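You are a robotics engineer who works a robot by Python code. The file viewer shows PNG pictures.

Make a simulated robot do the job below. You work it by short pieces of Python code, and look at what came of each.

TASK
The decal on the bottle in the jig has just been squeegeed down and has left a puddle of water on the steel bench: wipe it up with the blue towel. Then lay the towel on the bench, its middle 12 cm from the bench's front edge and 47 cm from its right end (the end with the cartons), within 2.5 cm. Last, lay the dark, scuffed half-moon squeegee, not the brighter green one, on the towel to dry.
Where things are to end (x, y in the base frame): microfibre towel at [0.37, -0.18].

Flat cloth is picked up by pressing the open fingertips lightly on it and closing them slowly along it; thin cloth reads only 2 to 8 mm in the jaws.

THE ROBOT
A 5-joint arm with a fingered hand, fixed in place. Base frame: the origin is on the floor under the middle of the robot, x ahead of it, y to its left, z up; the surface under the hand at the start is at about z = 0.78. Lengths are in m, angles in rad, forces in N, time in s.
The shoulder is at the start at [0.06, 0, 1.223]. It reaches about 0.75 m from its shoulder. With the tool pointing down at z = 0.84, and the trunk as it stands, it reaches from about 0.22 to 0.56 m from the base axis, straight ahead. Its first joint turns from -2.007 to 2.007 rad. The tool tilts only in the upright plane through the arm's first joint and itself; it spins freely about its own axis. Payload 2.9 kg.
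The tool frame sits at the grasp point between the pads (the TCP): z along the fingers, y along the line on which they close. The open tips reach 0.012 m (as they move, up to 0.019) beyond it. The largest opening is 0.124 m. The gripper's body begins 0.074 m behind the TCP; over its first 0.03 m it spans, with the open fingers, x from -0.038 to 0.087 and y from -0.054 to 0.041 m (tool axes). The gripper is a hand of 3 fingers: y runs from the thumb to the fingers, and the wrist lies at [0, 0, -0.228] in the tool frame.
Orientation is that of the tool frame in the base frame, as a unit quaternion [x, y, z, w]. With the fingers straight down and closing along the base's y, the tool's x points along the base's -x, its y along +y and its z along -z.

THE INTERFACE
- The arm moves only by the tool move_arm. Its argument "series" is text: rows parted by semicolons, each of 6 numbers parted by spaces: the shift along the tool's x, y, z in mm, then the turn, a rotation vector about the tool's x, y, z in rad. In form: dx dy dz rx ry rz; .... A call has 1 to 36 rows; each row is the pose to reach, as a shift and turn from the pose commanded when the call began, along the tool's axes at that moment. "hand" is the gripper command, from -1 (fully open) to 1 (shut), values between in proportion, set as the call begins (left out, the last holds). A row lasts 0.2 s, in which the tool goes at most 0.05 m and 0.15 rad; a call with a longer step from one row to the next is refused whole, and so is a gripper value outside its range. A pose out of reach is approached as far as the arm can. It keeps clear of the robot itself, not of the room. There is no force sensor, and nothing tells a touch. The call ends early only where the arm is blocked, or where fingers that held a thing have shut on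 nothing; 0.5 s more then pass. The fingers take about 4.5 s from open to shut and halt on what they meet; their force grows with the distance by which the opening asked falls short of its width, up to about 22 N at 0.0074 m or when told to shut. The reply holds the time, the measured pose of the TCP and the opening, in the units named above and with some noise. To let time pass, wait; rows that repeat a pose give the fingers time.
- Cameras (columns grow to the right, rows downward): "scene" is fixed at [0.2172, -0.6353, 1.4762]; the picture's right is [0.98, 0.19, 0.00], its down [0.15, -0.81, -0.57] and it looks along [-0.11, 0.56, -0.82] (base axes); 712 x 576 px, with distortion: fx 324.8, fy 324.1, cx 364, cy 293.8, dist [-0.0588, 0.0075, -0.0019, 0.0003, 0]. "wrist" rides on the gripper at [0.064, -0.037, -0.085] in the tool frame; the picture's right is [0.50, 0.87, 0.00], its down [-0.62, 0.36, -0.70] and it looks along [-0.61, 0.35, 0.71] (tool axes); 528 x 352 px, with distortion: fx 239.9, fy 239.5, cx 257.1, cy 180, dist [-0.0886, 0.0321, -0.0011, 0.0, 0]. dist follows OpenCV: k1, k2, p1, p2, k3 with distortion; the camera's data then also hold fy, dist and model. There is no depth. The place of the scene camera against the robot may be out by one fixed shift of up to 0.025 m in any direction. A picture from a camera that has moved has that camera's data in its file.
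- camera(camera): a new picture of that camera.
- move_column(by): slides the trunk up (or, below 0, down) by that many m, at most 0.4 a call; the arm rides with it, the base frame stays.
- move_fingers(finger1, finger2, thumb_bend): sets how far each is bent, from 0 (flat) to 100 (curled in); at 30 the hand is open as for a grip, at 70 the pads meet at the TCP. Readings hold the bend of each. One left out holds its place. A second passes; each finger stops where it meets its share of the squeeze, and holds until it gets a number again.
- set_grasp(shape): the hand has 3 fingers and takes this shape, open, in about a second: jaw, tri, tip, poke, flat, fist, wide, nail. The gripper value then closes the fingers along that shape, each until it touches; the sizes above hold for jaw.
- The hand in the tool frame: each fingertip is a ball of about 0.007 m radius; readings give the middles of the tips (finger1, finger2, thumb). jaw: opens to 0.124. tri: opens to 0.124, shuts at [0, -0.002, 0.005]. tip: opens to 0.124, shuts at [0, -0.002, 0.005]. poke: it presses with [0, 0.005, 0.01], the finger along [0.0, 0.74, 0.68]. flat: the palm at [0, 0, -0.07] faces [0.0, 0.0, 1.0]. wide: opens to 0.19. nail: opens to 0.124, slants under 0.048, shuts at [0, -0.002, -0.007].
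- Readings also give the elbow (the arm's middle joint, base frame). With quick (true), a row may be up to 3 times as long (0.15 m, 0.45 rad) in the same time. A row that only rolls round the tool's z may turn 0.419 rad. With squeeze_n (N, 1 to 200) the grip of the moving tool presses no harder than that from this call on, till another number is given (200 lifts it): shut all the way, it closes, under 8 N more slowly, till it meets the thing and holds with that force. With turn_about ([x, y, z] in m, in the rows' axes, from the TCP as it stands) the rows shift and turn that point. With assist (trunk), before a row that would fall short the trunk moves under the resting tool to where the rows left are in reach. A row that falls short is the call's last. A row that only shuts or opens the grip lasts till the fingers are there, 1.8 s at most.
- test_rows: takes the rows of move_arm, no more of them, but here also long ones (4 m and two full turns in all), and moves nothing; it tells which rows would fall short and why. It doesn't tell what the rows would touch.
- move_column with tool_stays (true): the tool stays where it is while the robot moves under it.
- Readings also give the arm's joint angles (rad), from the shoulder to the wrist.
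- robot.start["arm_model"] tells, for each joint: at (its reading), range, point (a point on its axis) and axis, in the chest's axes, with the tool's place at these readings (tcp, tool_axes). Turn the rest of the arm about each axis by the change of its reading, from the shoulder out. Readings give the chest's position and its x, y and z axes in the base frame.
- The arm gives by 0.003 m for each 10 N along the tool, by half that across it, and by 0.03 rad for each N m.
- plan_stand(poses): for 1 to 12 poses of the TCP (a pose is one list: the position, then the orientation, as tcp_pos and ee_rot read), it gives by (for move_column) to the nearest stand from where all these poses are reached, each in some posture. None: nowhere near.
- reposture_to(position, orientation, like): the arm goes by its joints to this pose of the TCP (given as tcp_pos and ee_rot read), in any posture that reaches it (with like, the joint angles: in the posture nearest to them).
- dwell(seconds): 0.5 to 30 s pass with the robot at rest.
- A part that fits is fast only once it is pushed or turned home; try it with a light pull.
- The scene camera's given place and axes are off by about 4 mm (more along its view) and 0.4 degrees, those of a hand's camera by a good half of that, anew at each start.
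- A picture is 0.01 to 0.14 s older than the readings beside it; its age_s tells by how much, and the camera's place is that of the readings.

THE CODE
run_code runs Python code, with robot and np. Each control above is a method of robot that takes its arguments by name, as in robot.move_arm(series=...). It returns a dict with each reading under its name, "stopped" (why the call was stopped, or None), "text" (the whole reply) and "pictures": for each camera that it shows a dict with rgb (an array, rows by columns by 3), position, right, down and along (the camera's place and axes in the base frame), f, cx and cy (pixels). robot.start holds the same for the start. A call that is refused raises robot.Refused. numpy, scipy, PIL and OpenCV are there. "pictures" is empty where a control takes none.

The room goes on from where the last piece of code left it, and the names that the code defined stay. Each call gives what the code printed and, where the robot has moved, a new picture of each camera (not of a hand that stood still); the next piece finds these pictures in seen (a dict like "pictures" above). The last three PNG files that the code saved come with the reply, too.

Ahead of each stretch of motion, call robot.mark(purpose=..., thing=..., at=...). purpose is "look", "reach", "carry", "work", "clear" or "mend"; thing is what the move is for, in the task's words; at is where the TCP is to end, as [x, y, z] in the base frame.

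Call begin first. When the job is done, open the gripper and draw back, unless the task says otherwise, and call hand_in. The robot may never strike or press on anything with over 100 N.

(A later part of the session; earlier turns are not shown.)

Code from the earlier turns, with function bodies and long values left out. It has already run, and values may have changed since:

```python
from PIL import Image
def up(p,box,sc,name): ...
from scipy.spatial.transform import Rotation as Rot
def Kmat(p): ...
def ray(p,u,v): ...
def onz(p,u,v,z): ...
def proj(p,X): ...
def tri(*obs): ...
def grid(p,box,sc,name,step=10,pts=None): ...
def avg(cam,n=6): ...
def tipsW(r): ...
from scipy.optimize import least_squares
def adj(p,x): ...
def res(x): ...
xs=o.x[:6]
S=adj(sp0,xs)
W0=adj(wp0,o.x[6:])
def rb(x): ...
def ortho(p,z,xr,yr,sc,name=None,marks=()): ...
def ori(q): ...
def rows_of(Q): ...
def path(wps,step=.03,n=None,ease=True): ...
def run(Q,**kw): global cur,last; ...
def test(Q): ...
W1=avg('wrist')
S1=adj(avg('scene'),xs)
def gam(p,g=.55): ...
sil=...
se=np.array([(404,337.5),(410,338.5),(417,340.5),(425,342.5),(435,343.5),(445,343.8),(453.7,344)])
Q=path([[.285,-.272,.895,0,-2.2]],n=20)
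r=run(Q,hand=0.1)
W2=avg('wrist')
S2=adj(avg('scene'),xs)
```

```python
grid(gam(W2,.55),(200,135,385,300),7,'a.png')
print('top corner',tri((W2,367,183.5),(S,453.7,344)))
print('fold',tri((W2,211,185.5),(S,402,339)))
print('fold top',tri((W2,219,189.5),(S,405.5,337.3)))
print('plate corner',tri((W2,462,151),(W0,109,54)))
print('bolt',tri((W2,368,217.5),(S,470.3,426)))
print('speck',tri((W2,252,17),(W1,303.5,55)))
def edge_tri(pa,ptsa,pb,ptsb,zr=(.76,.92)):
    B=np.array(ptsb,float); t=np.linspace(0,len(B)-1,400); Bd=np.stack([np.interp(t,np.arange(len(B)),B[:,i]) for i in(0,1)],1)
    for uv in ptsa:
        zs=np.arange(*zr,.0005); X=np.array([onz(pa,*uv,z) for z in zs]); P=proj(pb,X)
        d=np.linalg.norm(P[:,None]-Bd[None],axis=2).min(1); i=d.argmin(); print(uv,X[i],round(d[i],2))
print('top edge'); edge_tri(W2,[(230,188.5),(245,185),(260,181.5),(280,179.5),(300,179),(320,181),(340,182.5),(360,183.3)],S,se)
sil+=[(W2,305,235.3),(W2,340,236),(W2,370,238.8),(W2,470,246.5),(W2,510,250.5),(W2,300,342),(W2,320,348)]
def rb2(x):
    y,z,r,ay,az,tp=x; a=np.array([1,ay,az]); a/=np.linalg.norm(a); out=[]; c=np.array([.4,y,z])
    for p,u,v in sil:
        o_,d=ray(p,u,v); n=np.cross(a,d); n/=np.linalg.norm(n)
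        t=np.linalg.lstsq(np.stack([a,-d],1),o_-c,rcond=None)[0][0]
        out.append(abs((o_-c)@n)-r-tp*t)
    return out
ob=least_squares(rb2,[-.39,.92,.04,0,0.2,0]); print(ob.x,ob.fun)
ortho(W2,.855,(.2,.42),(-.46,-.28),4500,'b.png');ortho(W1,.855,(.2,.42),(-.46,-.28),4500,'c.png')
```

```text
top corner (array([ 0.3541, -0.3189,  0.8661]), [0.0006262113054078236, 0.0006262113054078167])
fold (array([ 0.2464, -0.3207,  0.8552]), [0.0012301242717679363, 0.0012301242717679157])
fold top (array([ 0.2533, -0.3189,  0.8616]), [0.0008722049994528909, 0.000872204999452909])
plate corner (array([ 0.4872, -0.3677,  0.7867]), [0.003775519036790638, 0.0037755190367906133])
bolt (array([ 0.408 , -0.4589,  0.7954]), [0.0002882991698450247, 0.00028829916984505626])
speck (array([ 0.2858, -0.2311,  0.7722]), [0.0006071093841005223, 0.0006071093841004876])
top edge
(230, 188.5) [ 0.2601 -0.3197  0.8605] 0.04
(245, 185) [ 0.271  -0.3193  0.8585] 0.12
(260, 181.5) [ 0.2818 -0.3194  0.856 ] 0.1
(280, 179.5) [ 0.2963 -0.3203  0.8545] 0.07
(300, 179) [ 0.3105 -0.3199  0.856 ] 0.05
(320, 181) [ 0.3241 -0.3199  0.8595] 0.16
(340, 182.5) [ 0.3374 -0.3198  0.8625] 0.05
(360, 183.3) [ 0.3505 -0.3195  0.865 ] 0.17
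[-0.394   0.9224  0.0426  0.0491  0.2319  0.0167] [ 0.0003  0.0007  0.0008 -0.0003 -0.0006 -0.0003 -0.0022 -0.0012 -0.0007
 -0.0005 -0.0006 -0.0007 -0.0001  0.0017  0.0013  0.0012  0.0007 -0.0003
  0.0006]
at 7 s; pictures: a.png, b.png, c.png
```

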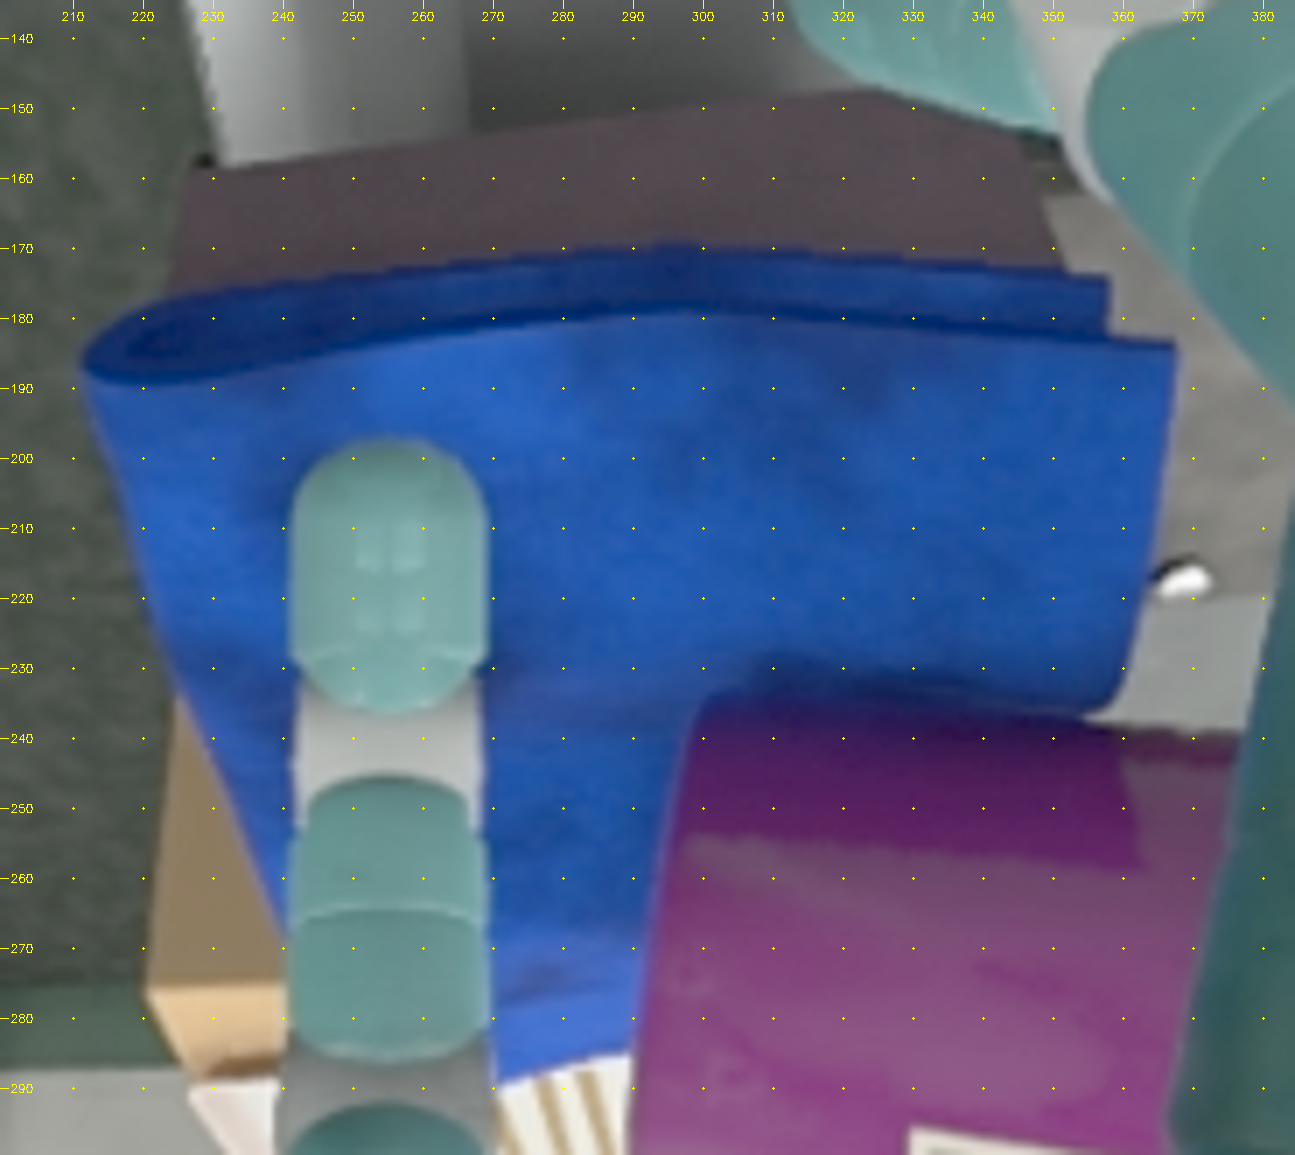

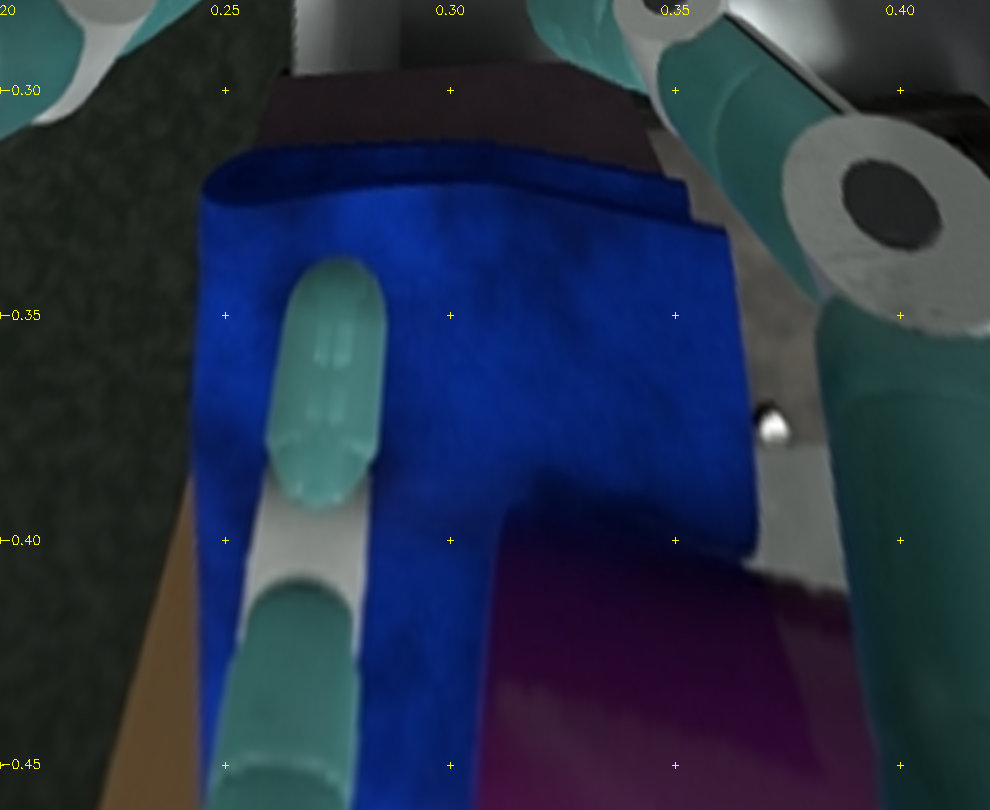

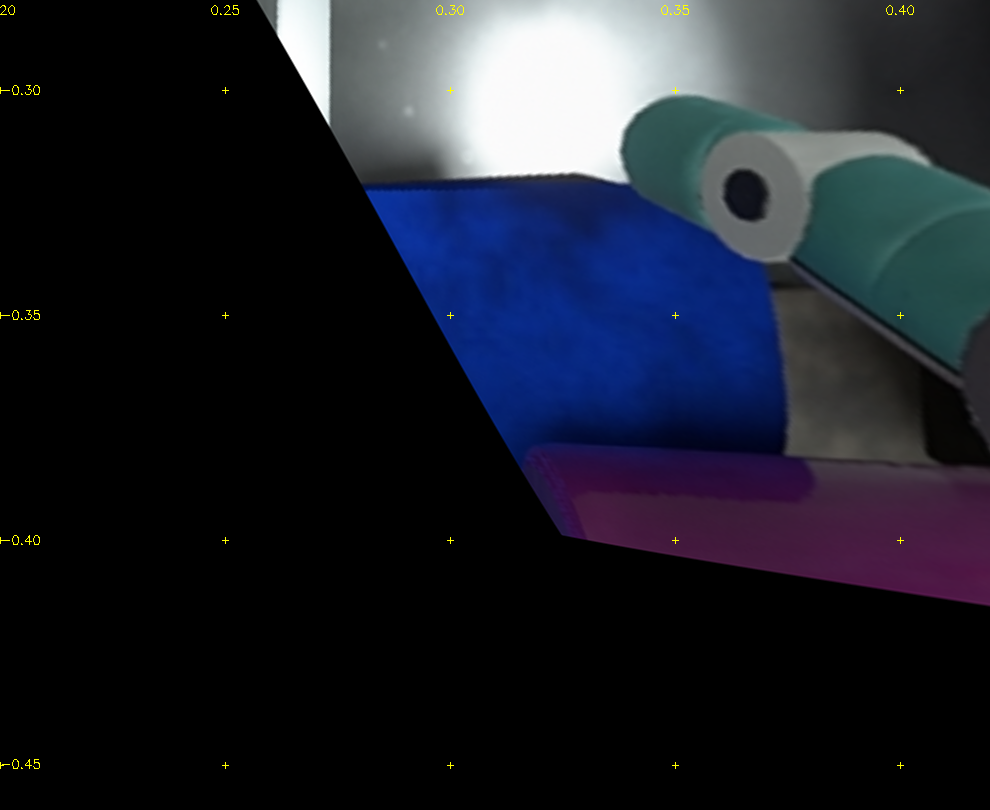

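```python
def onplane(p,u,v,n,c):
    o_,d=ray(p,u,v); n=np.array(n,float); return o_+d*((np.array(c)-o_)@n)/(d@n)
for uv in [(227,158.5),(323,147),(345,155),(352,173),(223,177),(230,176),(260,172.5),(297,169.5),(330,171.5),(358,174)]:
    print(uv,onplane(W2,*uv,[0,1,0],[0,-.326,0]),onplane(W2,*uv,[0,1,0],[0,-.3195,0]))
from scipy.ndimage import gaussian_filter as gf
def sweep(pa,pb,x,y,zs,h=.012,sc=2000,s1=1.5,s2=12,ch=2):
    out=[]
    for z in zs:
        A,B=[ortho(p,z,(x-h,x+h),(y-h,y+h),sc)[...,ch].astype(float) for p in(pa,pb)]
        A=gf(A,s1)-gf(A,s2);B=gf(B,s1)-gf(B,s2); out.append(np.corrcoef(A.ravel(),B.ravel())[0,1])
    i=np.nanargmax(out); return round(zs[i],4),round(out[i],2)
zs=np.arange(.84,.89,.001)
for y in(-.335,-.35,-.362):
    print(y,[(x,sweep(W1,W2,x,y,zs,h=.01)) for x in(.305,.315,.325,.335)])
for y in(-.34,-.36,-.38,-.40,-.43): print(y,[(x,sweep(S2,W2,x,y,zs,h=.008,s1=3)) for x in(.257,.29)])
print('fold line'); edge_tri(W2,[(216,203),(222,225),(230,246),(239,268)],S,[(402,339),(400.5,360),(398,376),(396,400),(392.8,432)])
# knuckles in the tool frame
Rr=Rot.from_quat(r['ee_rot']); tp=np.array(r['tcp_pos'])
for uv in [(81,173),(160,135.5)]:
    print('knuckle',Rr.inv().apply(onplane(W2,*uv,Rr.apply([1,0,0]),tp+Rr.apply([.008,0,0]))-tp))
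by,bz,br,ay,az,_=ob.x; ba=np.array([1,ay,az]); ba/=np.linalg.norm(ba); bc=np.array([.4,by,bz])
e1=np.cross([0,0,1],ba); e1/=np.linalg.norm(e1); e2=np.cross(ba,e1)
def ring(t,rr=.041): return np.array([bc+ba*t+rr*(np.cos(a)*e1+np.sin(a)*e2) for a in np.linspace(0,6.28,40)])
grid(gam(W2),(200,135,385,352),5,'a.png',pts=ring(-.103,.039)); grid(S2,(385,328,465,400),10,'b.png',pts=ring(-.103,.039))
```

```text
(227, 158.5) [ 0.2526 -0.326   0.8179] [ 0.2547 -0.3195  0.8261]
(323, 147) [ 0.3357 -0.326   0.8129] [ 0.3336 -0.3195  0.8214]
(345, 155) [ 0.3512 -0.326   0.8259] [ 0.3483 -0.3195  0.8337]
(352, 173) [ 0.3509 -0.326   0.8476] [ 0.3479 -0.3195  0.8543]
(223, 177) [ 0.2516 -0.326   0.841 ] [ 0.2537 -0.3195  0.848 ]
(230, 176) [ 0.2572 -0.326   0.8405] [ 0.2591 -0.3195  0.8475]
(260, 172.5) [ 0.2812 -0.326   0.8391] [ 0.2818 -0.3195  0.8462]
(297, 169.5) [ 0.3104 -0.326   0.839 ] [ 0.3095 -0.3195  0.8461]
(330, 171.5) [ 0.335  -0.326   0.8441] [ 0.3329 -0.3195  0.851 ]
(358, 174) [ 0.3549 -0.326   0.8492] [ 0.3518 -0.3195  0.8558]
-0.335 [(0.305, (np.float64(0.857), np.float64(0.87))), (0.315, (np.float64(0.858), np.float64(0.79))), (0.325, (np.float64(0.862), np.float64(0.87))), (0.335, (np.float64(0.862), np.float64(0.79)))]
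-0.35 [(0.305, (np.float64(0.865), np.float64(0.61))), (0.315, (np.float64(0.863), np.float64(0.69))), (0.325, (np.float64(0.865), np.float64(0.85))), (0.335, (np.float64(0.878), np.float64(0.72)))]
-0.362 [(0.305, (np.float64(0.864), np.float64(0.5))), (0.315, (np.float64(0.866), np.float64(0.69))), (0.325, (np.float64(0.867), np.float64(0.88))), (0.335, (np.float64(0.867), np.float64(0.79)))]
-0.34 [(0.257, (np.float64(0.869), np.float64(0.82))), (0.29, (np.float64(0.858), np.float64(0.93)))]
-0.36 [(0.257, (np.float64(0.867), np.float64(0.78))), (0.29, (np.float64(0.867), np.float64(0.66)))]
-0.38 [(0.257, (np.float64(0.84), np.float64(0.47))), (0.29, (np.float64(0.863), np.float64(0.94)))]
-0.4 [(0.257, (np.float64(0.854), np.float64(0.43))), (0.29, (np.float64(0.883), np.float64(0.8)))]
-0.43 [(0.257, (np.float64(0.872), np.float64(0.88))), (0.29, (np.float64(0.866), np.float64(0.97)))]
fold line
(216, 203) [ 0.2476 -0.331   0.8635] 0.08
(222, 225) [ 0.2485 -0.351   0.8695] 0.09
(230, 246) [ 0.2495 -0.3799  0.8715] 0.04
(239, 268) [ 0.2497 -0.4262  0.87  ] 0.09
knuckle [ 0.008  -0.0561 -0.0401]
knuckle [ 0.008  -0.0432 -0.0141]
at 7 s; pictures: a.png, b.png
```

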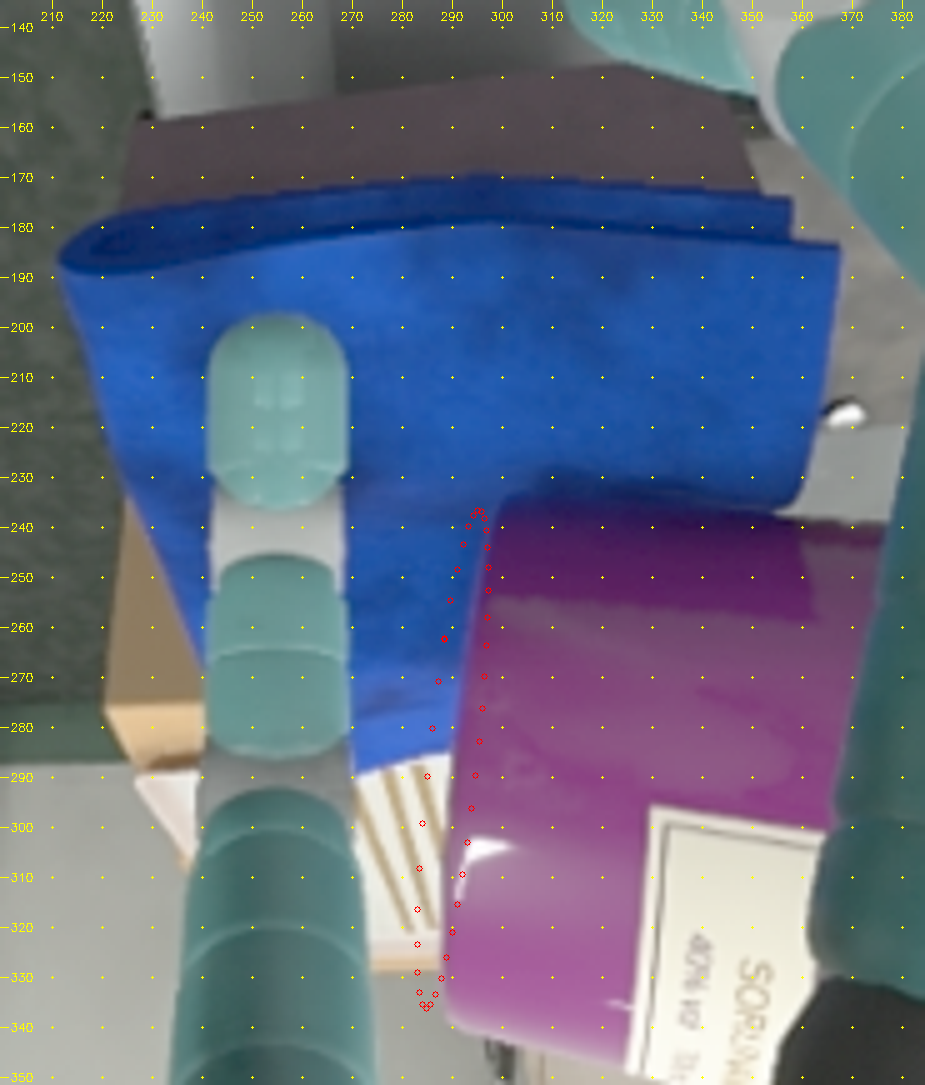

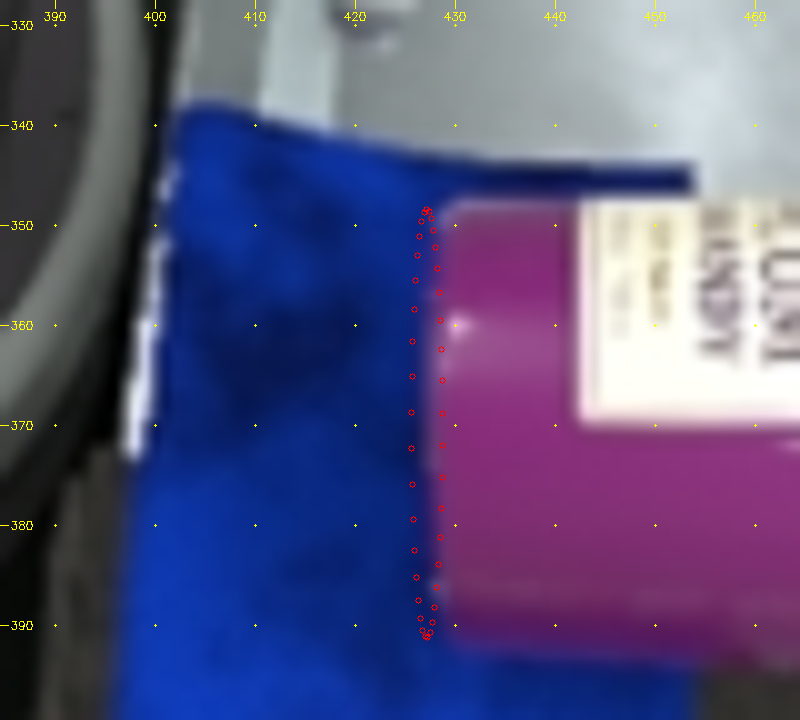

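```python
def dbottle(P):
    D=P-bc; t=D@ba; rad=np.linalg.norm(D-np.outer(t,ba),axis=1)-.042; ax=-.102-t
    return np.where(ax>0,np.hypot(np.maximum(rad,0),ax),rad)
def handpts(rt):
    parts={}
    parts['body']=(np.array([[.041*np.cos(a),.041*np.sin(a),z] for a in np.linspace(0,6.28,40) for z in np.linspace(-.07,-.15,12)]),0)
    for n,a in (('f1',30),('f2',150),('th',270)):
        ch=np.array([[.032,-.08],[.056+(rt-.035)*.4,-.04],[rt+.008,-.014],[rt,.005]])
        c=np.concatenate([np.linspace(ch[i],ch[i+1],8) for i in range(3)])
        parts[n]=(np.stack([c[:,0]*np.cos(np.radians(a)),c[:,0]*np.sin(np.radians(a)),c[:,1]],1),.009)
    return parts
def clear(q,rt):
    R=ori(q); hp=handpts(rt)
    print(q,{n:round(float(dbottle(R.apply(P)+q[:3]).min()-rr),4) for n,(P,rr) in hp.items()},[ (R.apply(hp[n][0][-1])+q[:3]).round(3) for n in('f1','f2','th')])
for q in [[.282,-.345,.868,0,-2.2],[.28,-.347,.868,.12,-2.3],[.278,-.35,.868,.12,-2.3],[.28,-.347,.868,.18,-2.3],[.285,-.34,.868,.15,-2.35]]:
    clear(q,.035); clear(q,.012)
```

```text
[0.282, -0.345, 0.868, 0, -2.2] {'body': -0.0007, 'f1': 0.0223, 'f2': 0.0043, 'th': 0.0504} [array([ 0.314, -0.331,  0.863]), array([ 0.278, -0.38 ,  0.863]), array([ 0.254, -0.324,  0.863])]
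[0.282, -0.345, 0.868, 0, -2.2] {'body': -0.0007, 'f1': 0.0134, 'f2': 0.0041, 'th': 0.0334} [array([ 0.293, -0.34 ,  0.863]), array([ 0.281, -0.357,  0.863]), array([ 0.272, -0.338,  0.863])]
[0.28, -0.347, 0.868, 0.12, -2.3] {'body': 0.0069, 'f1': 0.0179, 'f2': 0.0152, 'th': 0.0557} [array([ 0.314, -0.337,  0.864]), array([ 0.273, -0.382,  0.866]), array([ 0.254, -0.324,  0.859])]
[0.28, -0.347, 0.868, 0.12, -2.3] {'body': 0.0069, 'f1': 0.0112, 'f2': 0.0145, 'th': 0.034} [array([ 0.292, -0.344,  0.863]), array([ 0.278, -0.359,  0.864]), array([ 0.271, -0.34 ,  0.862])]
[0.278, -0.35, 0.868, 0.12, -2.3] {'body': 0.0061, 'f1': 0.015, 'f2': 0.0168, 'th': 0.0557} [array([ 0.312, -0.34 ,  0.864]), array([ 0.271, -0.385,  0.866]), array([ 0.252, -0.327,  0.859])]
[0.278, -0.35, 0.868, 0.12, -2.3] {'body': 0.0061, 'f1': 0.0087, 'f2': 0.0164, 'th': 0.0341} [array([ 0.29 , -0.347,  0.863]), array([ 0.276, -0.362,  0.864]), array([ 0.269, -0.343,  0.862])]
[0.28, -0.347, 0.868, 0.18, -2.3] {'body': 0.0108, 'f1': 0.0186, 'f2': 0.0174, 'th': 0.056} [array([ 0.314, -0.337,  0.865]), array([ 0.273, -0.382,  0.868]), array([ 0.255, -0.325,  0.857])]
[0.28, -0.347, 0.868, 0.18, -2.3] {'body': 0.0108, 'f1': 0.0119, 'f2': 0.0168, 'th': 0.034} [array([ 0.292, -0.344,  0.864]), array([ 0.278, -0.359,  0.865]), array([ 0.272, -0.34 ,  0.861])]
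[0.285, -0.34, 0.868, 0.15, -2.35] {'body': 0.0112, 'f1': 0.023, 'f2': 0.014, 'th': 0.0566} [array([ 0.319, -0.331,  0.865]), array([ 0.276, -0.374,  0.867]), array([ 0.261, -0.316,  0.858])]
[0.285, -0.34, 0.868, 0.15, -2.35] {'body': 0.0112, 'f1': 0.0171, 'f2': 0.0134, 'th': 0.0347} [array([ 0.297, -0.337,  0.864]), array([ 0.282, -0.352,  0.864]), array([ 0.277, -0.332,  0.861])]
at 7 s; pictures: none, as the robot has not moved
```

```python
robot.mark(purpose='reach',thing='blue towel',at=[.281,-.346,.869])
Q=path([[.282,-.325,.893,.13,-2.26],[.281,-.346,.882,.15,-2.27],[.281,-.346,.869,.15,-2.27]],n=9)
r=run(Q)
W3=avg('wrist',3); S3=adj(avg('scene',3),xs)
grid(gam(W3,.7),(0,0,528,352),2.5,'a.png',step=40)
grid(S3,(370,280,570,450),5,'b.png',pts=tipsW(r))
```

```text
stopped None t 9.2 cmd [ 0.281 -0.346  0.869  0.15  -2.27 ] tcp [0.2802, -0.3458, 0.8697] err [-0.0008  0.0002  0.0007] rot err [0.0024 0.001  0.0019] open 0.0558 bend [52.0, 52.0, 52.0] 
 tips [[0.0297, 0.0173, 0.0044], [-0.0306, 0.0167, 0.0048], [-0.0004, -0.0349, 0.005]] j [1.005, 1.182, 0.0, 1.689, 0.0, 0.124, -0.307]
at 9 s; pictures: scene, wrist, a.png, b.png
```

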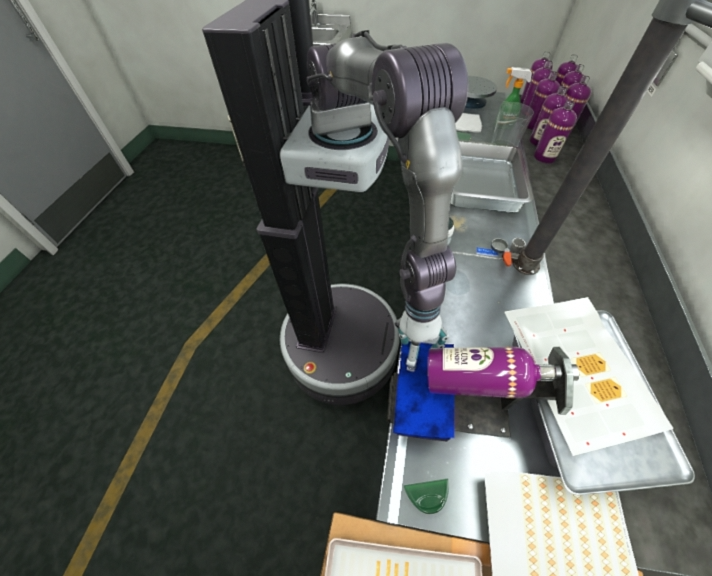

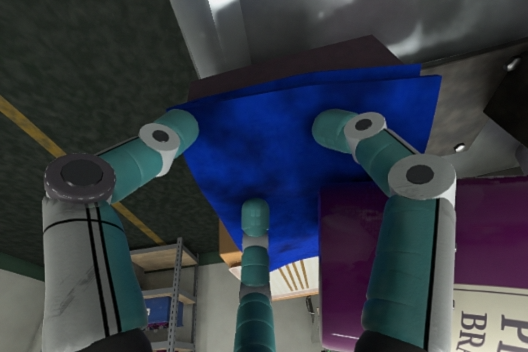

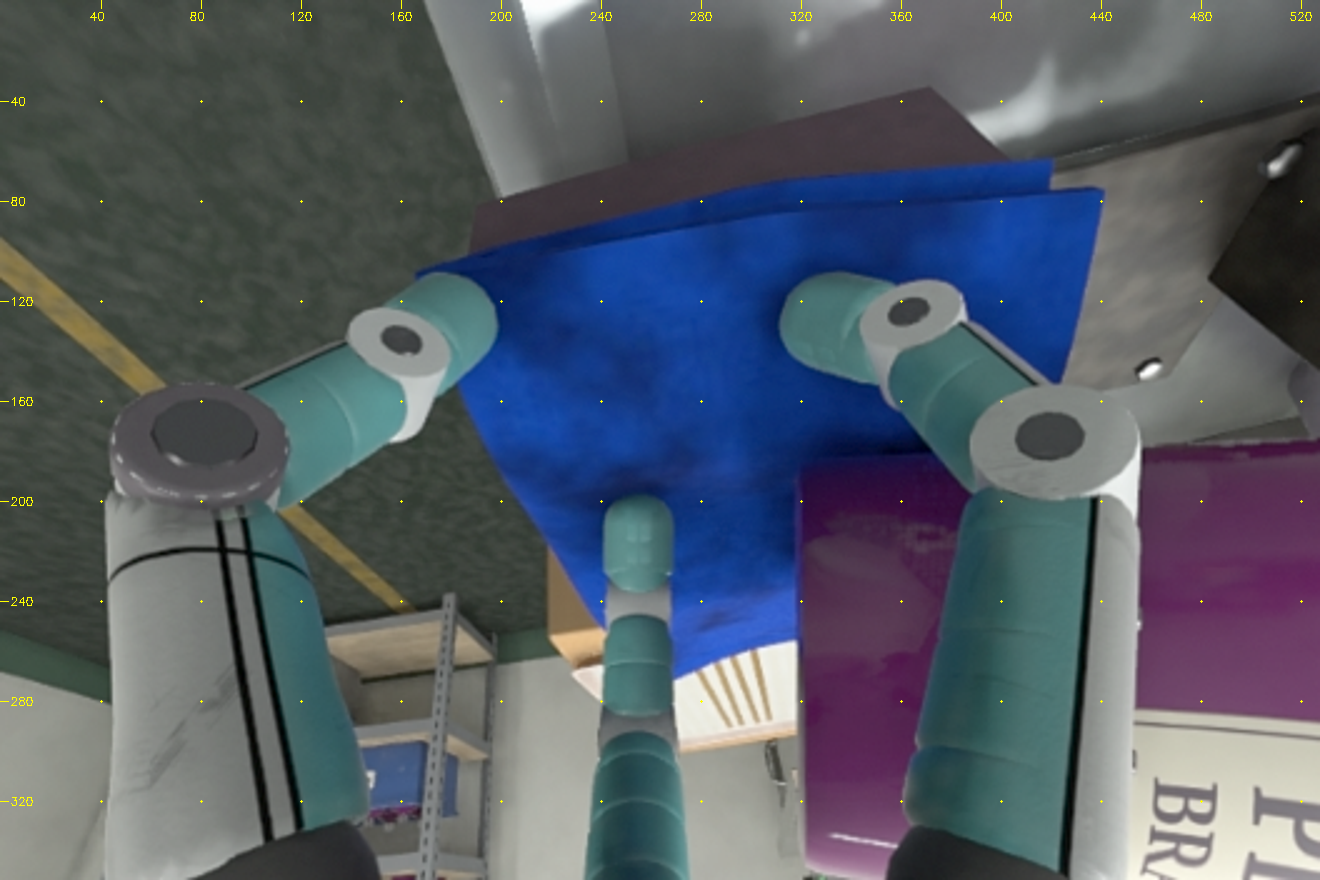

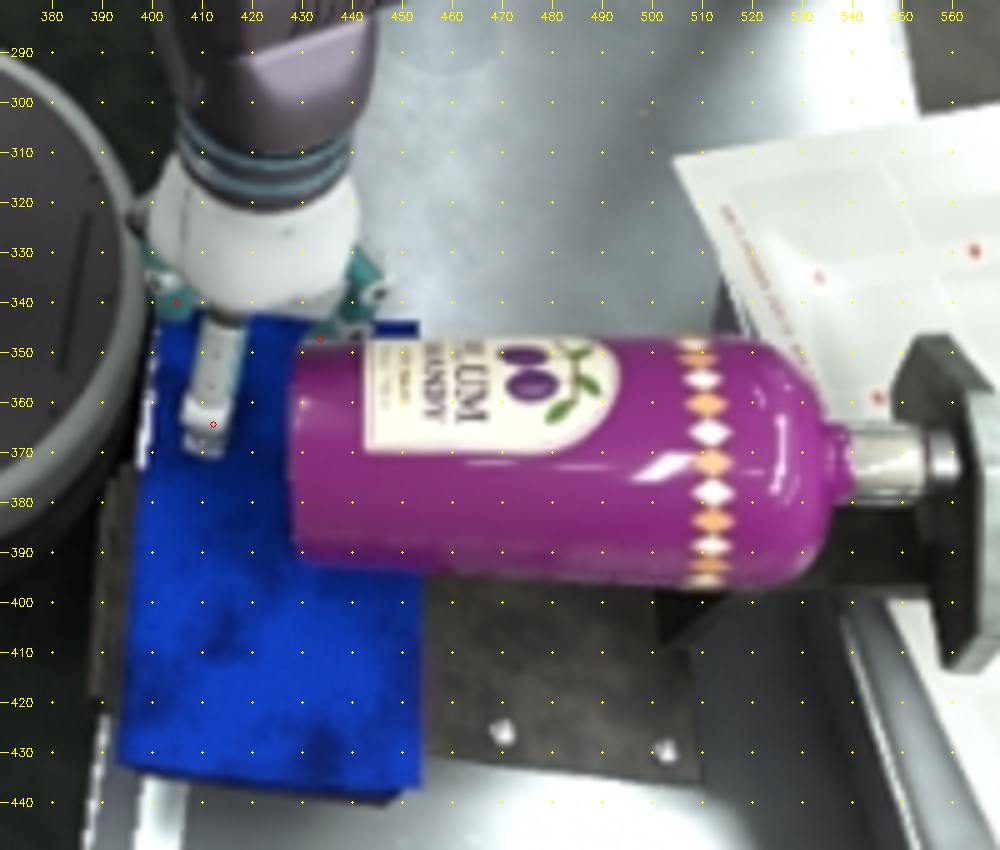

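```python
print(tri((W3,372,34.5),(W1,164,86)),tri((W3,191,82),(W2,227,158.5)),tri((W3,420,63),(W2,358,174)),tri((W3,441,75),(W2,367,183.5)))
clear([.281,-.346,.864,.15,-2.27],.012)
robot.mark(purpose='reach',thing='blue towel',at=[.281,-.346,.864])
r=run(path([[.281,-.346,.864,.15,-2.27]],n=2))
W4=avg('wrist',3)
grid(gam(W4,.7),(120,20,460,300),3.5,'a.png',step=40)
```

```text
(array([ 0.3551, -0.325 ,  0.807 ]), [0.0003151535925857409, 0.000315153592585798]) (array([ 0.2527, -0.3234,  0.8215]), [0.0008092564456412516, 0.0008092564456411913]) (array([ 0.3501, -0.3156,  0.8602]), [0.00041899520478176893, 0.0004189952047818232]) (array([ 0.3538, -0.3169,  0.8686]), [0.0004660432226030109, 0.0004660432226029686])
[0.281, -0.346, 0.864, 0.15, -2.27] {'body': 0.0058, 'f1': 0.0142, 'f2': 0.0139, 'th': 0.0357} [array([ 0.293, -0.343,  0.859]), array([ 0.279, -0.358,  0.86 ]), array([ 0.272, -0.339,  0.857])]
stopped None t 9.9 cmd [ 0.281 -0.346  0.864  0.15  -2.27 ] tcp [0.2793, -0.3446, 0.8681] err [-0.0017  0.0014  0.0041] rot err [0.0006 0.0001 0.0019] open 0.0559 bend [52.0, 52.0, 52.0] 
 tips [[0.0297, 0.0173, 0.0044], [-0.0295, 0.0183, 0.0051], [-0.0004, -0.0349, 0.005]] j [1.002, 1.187, 0.0, 1.689, 0.0, 0.117, -0.304]
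at 10 s; pictures: scene, wrist, a.png
```

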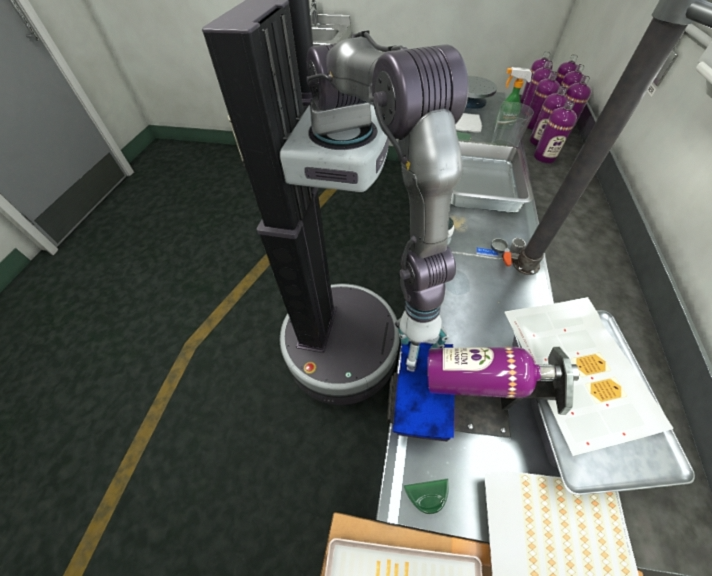

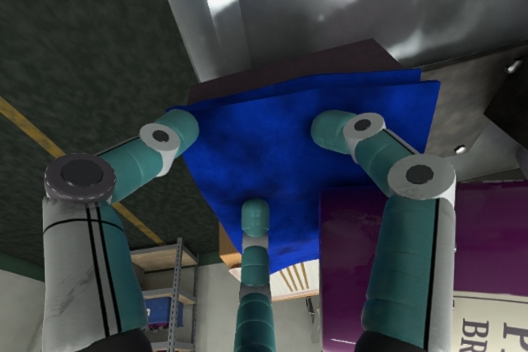

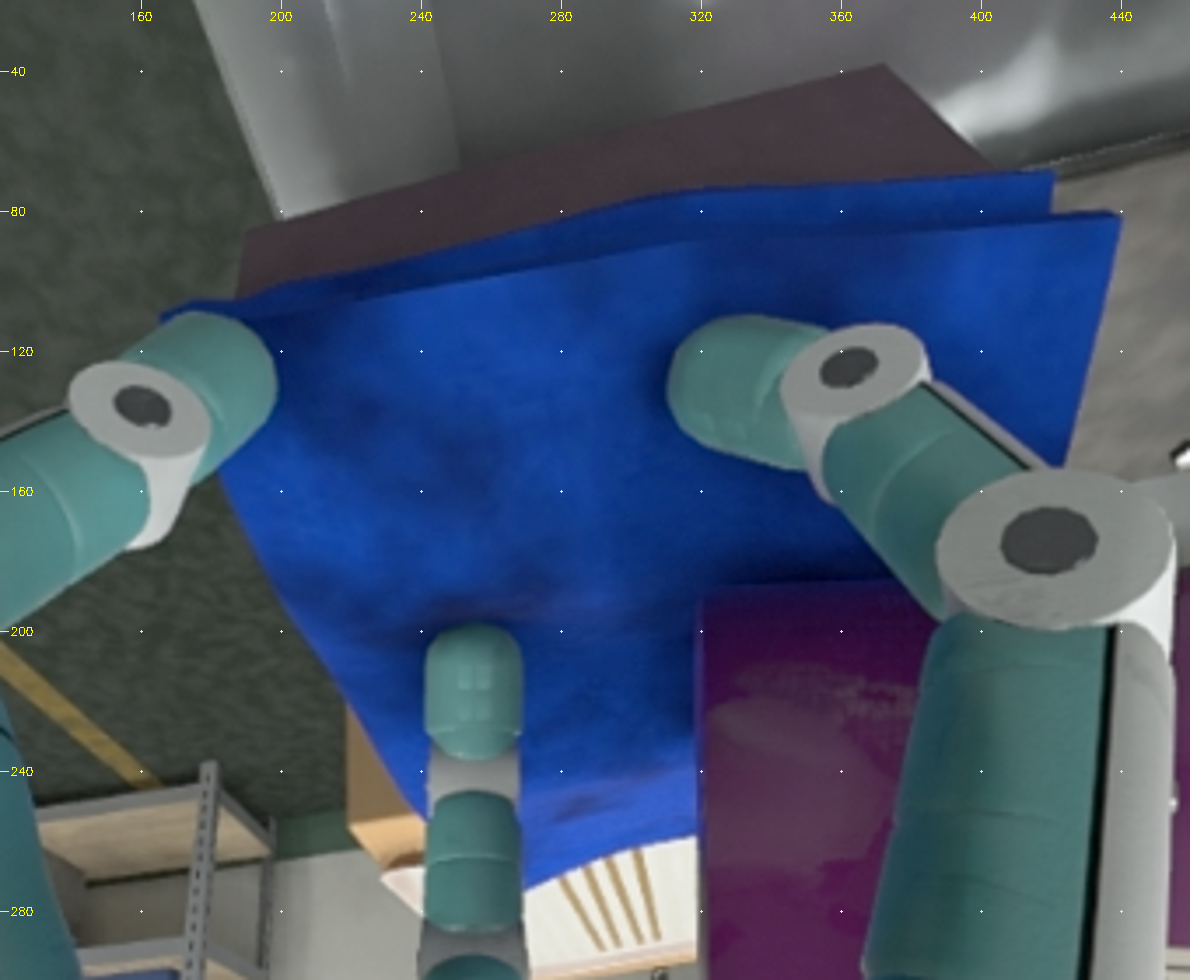

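```python
robot.mark(purpose='reach',thing='blue towel',at=[.281,-.346,.868])
r=run(path([[.2805,-.3455,.868,.15,-2.27]],n=12,ease=False),hand=1)
W5=avg('wrist',3); S5=adj(avg('scene',3),xs)
grid(gam(W5,.7),(120,20,460,300),3.5,'a.png',step=40)
grid(S5,(370,280,570,450),5,'b.png',pts=tipsW(r))
```

```text
stopped None t 14.2 cmd [ 0.2805 -0.3455  0.868   0.15   -2.27  ] tcp [0.2797, -0.3457, 0.8694] err [-0.0008 -0.0002  0.0014] rot err [ 0.0007 -0.0001  0.0001] open 0.0197 bend [69.0, 69.0, 65.0] 
 tips [[0.0106, 0.0064, 0.0008], [-0.0105, 0.0054, 0.0024], [-0.0003, -0.0104, 0.0037]] j [1.005, 1.18, 0.0, 1.696, 0.0, 0.115, -0.307]
at 14 s; pictures: scene, wrist, a.png, b.png
```

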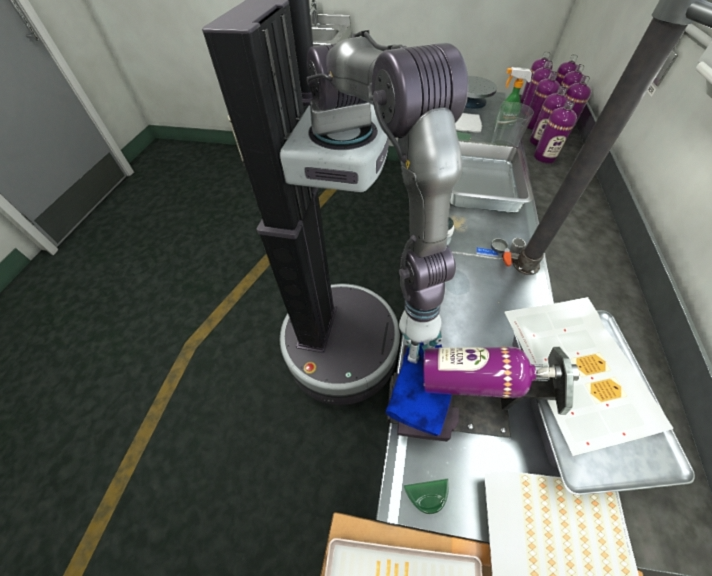

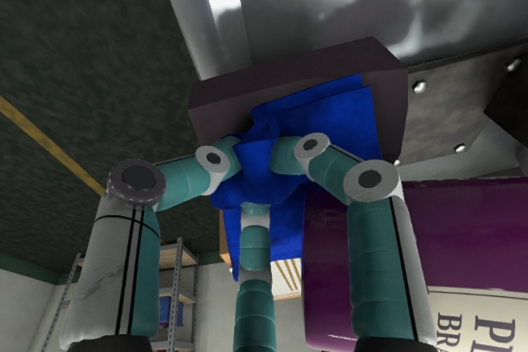

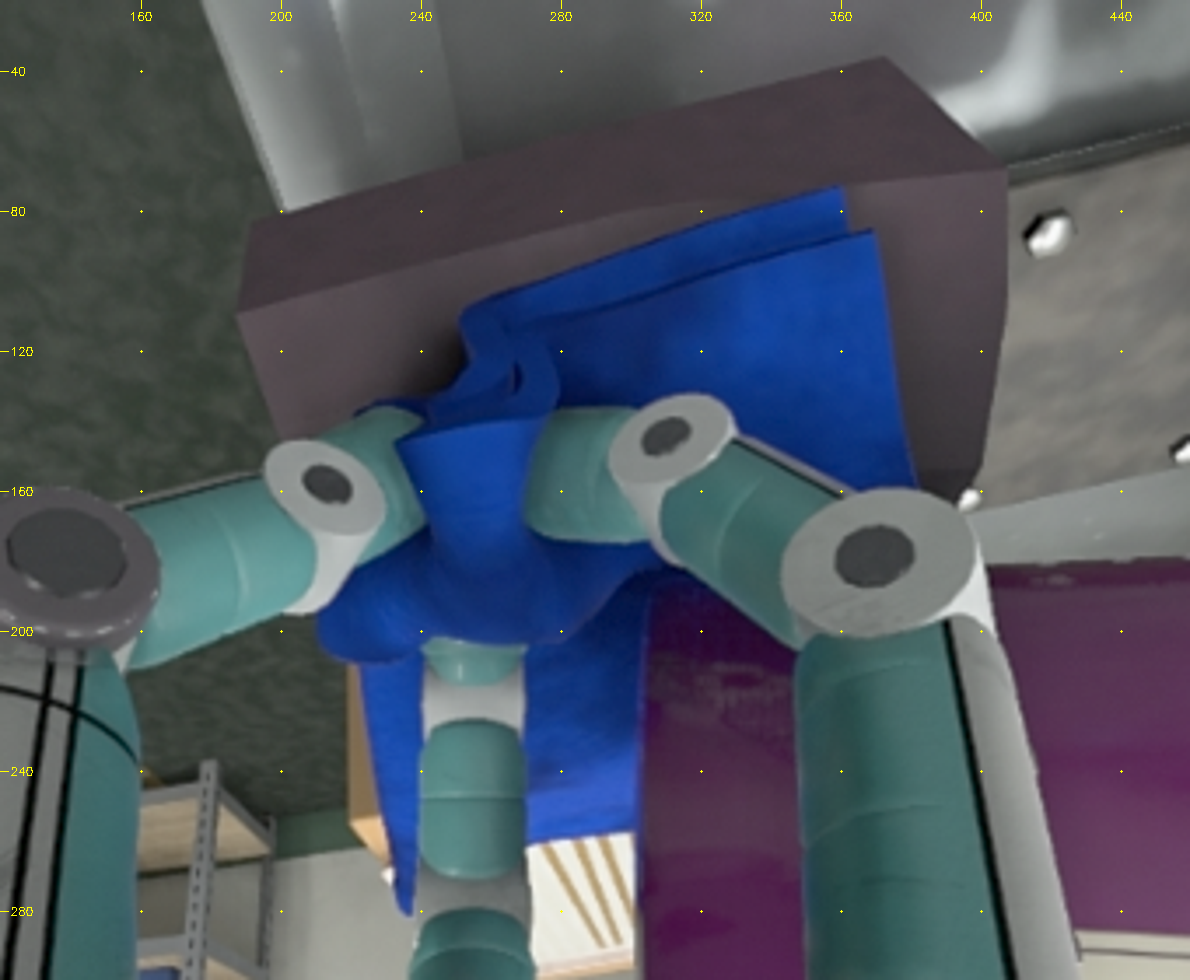

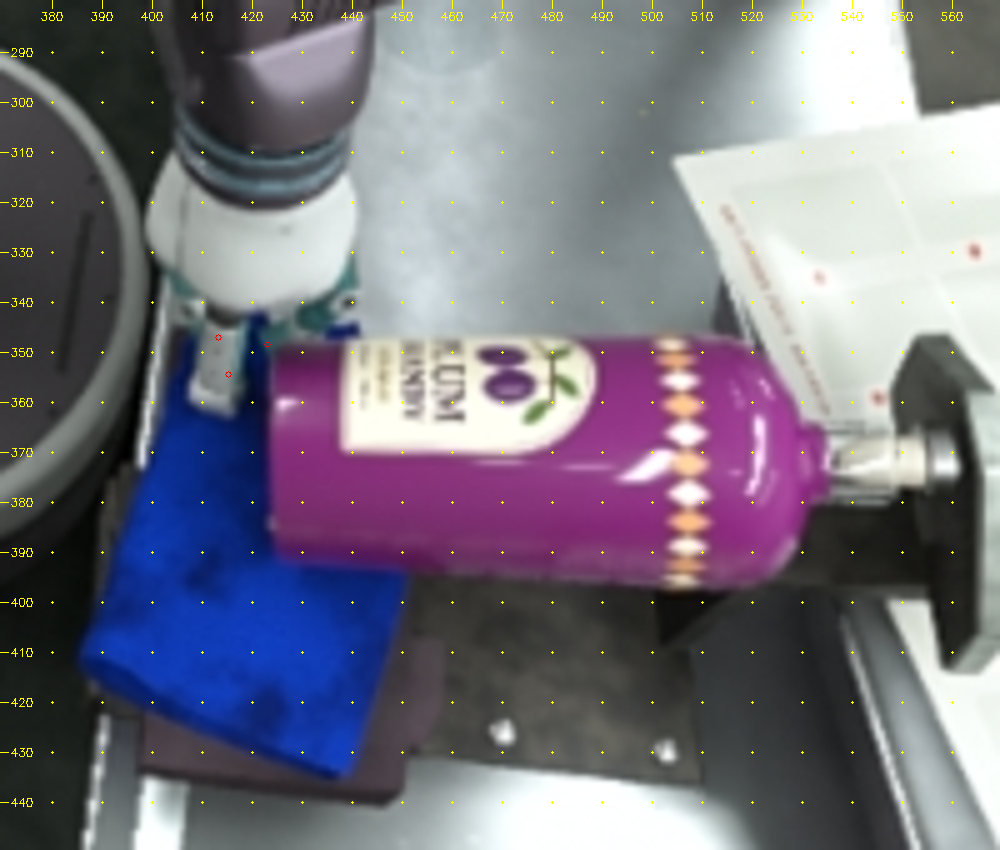

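```python
S5=adj(avg('scene',16),xs); W5=avg('wrist',8)
def two(pa,pb,box,sc,name,g=.8):
    ims=[np.array(Image.fromarray(gam(p,g)['rgb']).crop(box).resize((int((box[2]-box[0])*sc),int((box[3]-box[1])*sc)),Image.LANCZOS)) for p in(pa,pb)]
    Image.fromarray(np.concatenate(ims,0)).save(name)
two(S1,S5,(515,352,585,392),15,'a.png',1.2)
grid(gam(S5,.5),(380,380,470,450),12,'b.png')
grid(gam(W5,.45),(290,20,470,220),5.5,'c.png')
for uv in [(372,36),(407,68),(407.5,100),(404,130),(399,155),(393,165)]: print(uv,onplane(W5,*uv,[1,0,0],[.355,0,0]))
for uv in [(191,83),(187.5,109),(250,90),(300,78),(360,72),(407,68)]: print(uv,onplane(W5,*uv,[0,1,0],[0,-.325,0]))
for uv in [(458,408),(458,420),(451,428),(450,437),(446.5,441)]: print(uv,onplane(S5,*uv,[1,0,0],[.36,0,0]))
```

```text
(372, 36) [ 0.355  -0.3233  0.809 ]
(407, 68) [ 0.355  -0.3232  0.847 ]
(407.5, 100) [ 0.355  -0.3351  0.8545]
(404, 130) [ 0.355  -0.3491  0.8596]
(399, 155) [ 0.355  -0.3636  0.863 ]
(393, 165) [ 0.355  -0.3732  0.8616]
(191, 83) [ 0.252  -0.325   0.8164]
(187.5, 109) [ 0.2524 -0.325   0.8417]
(250, 90) [ 0.2837 -0.325   0.8369]
(300, 78) [ 0.3087 -0.325   0.8353]
(360, 72) [ 0.3364 -0.325   0.8402]
(407, 68) [ 0.357  -0.325   0.8442]
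(458, 408) [ 0.36   -0.4578  0.8911]
(458, 420) [ 0.36   -0.4795  0.8938]
(451, 428) [ 0.36   -0.4812  0.8406]
(450, 437) [ 0.36   -0.4963  0.8353]
(446.5, 441) [ 0.36   -0.4979  0.8055]
at 14 s; pictures: a.png, b.png, c.png
```

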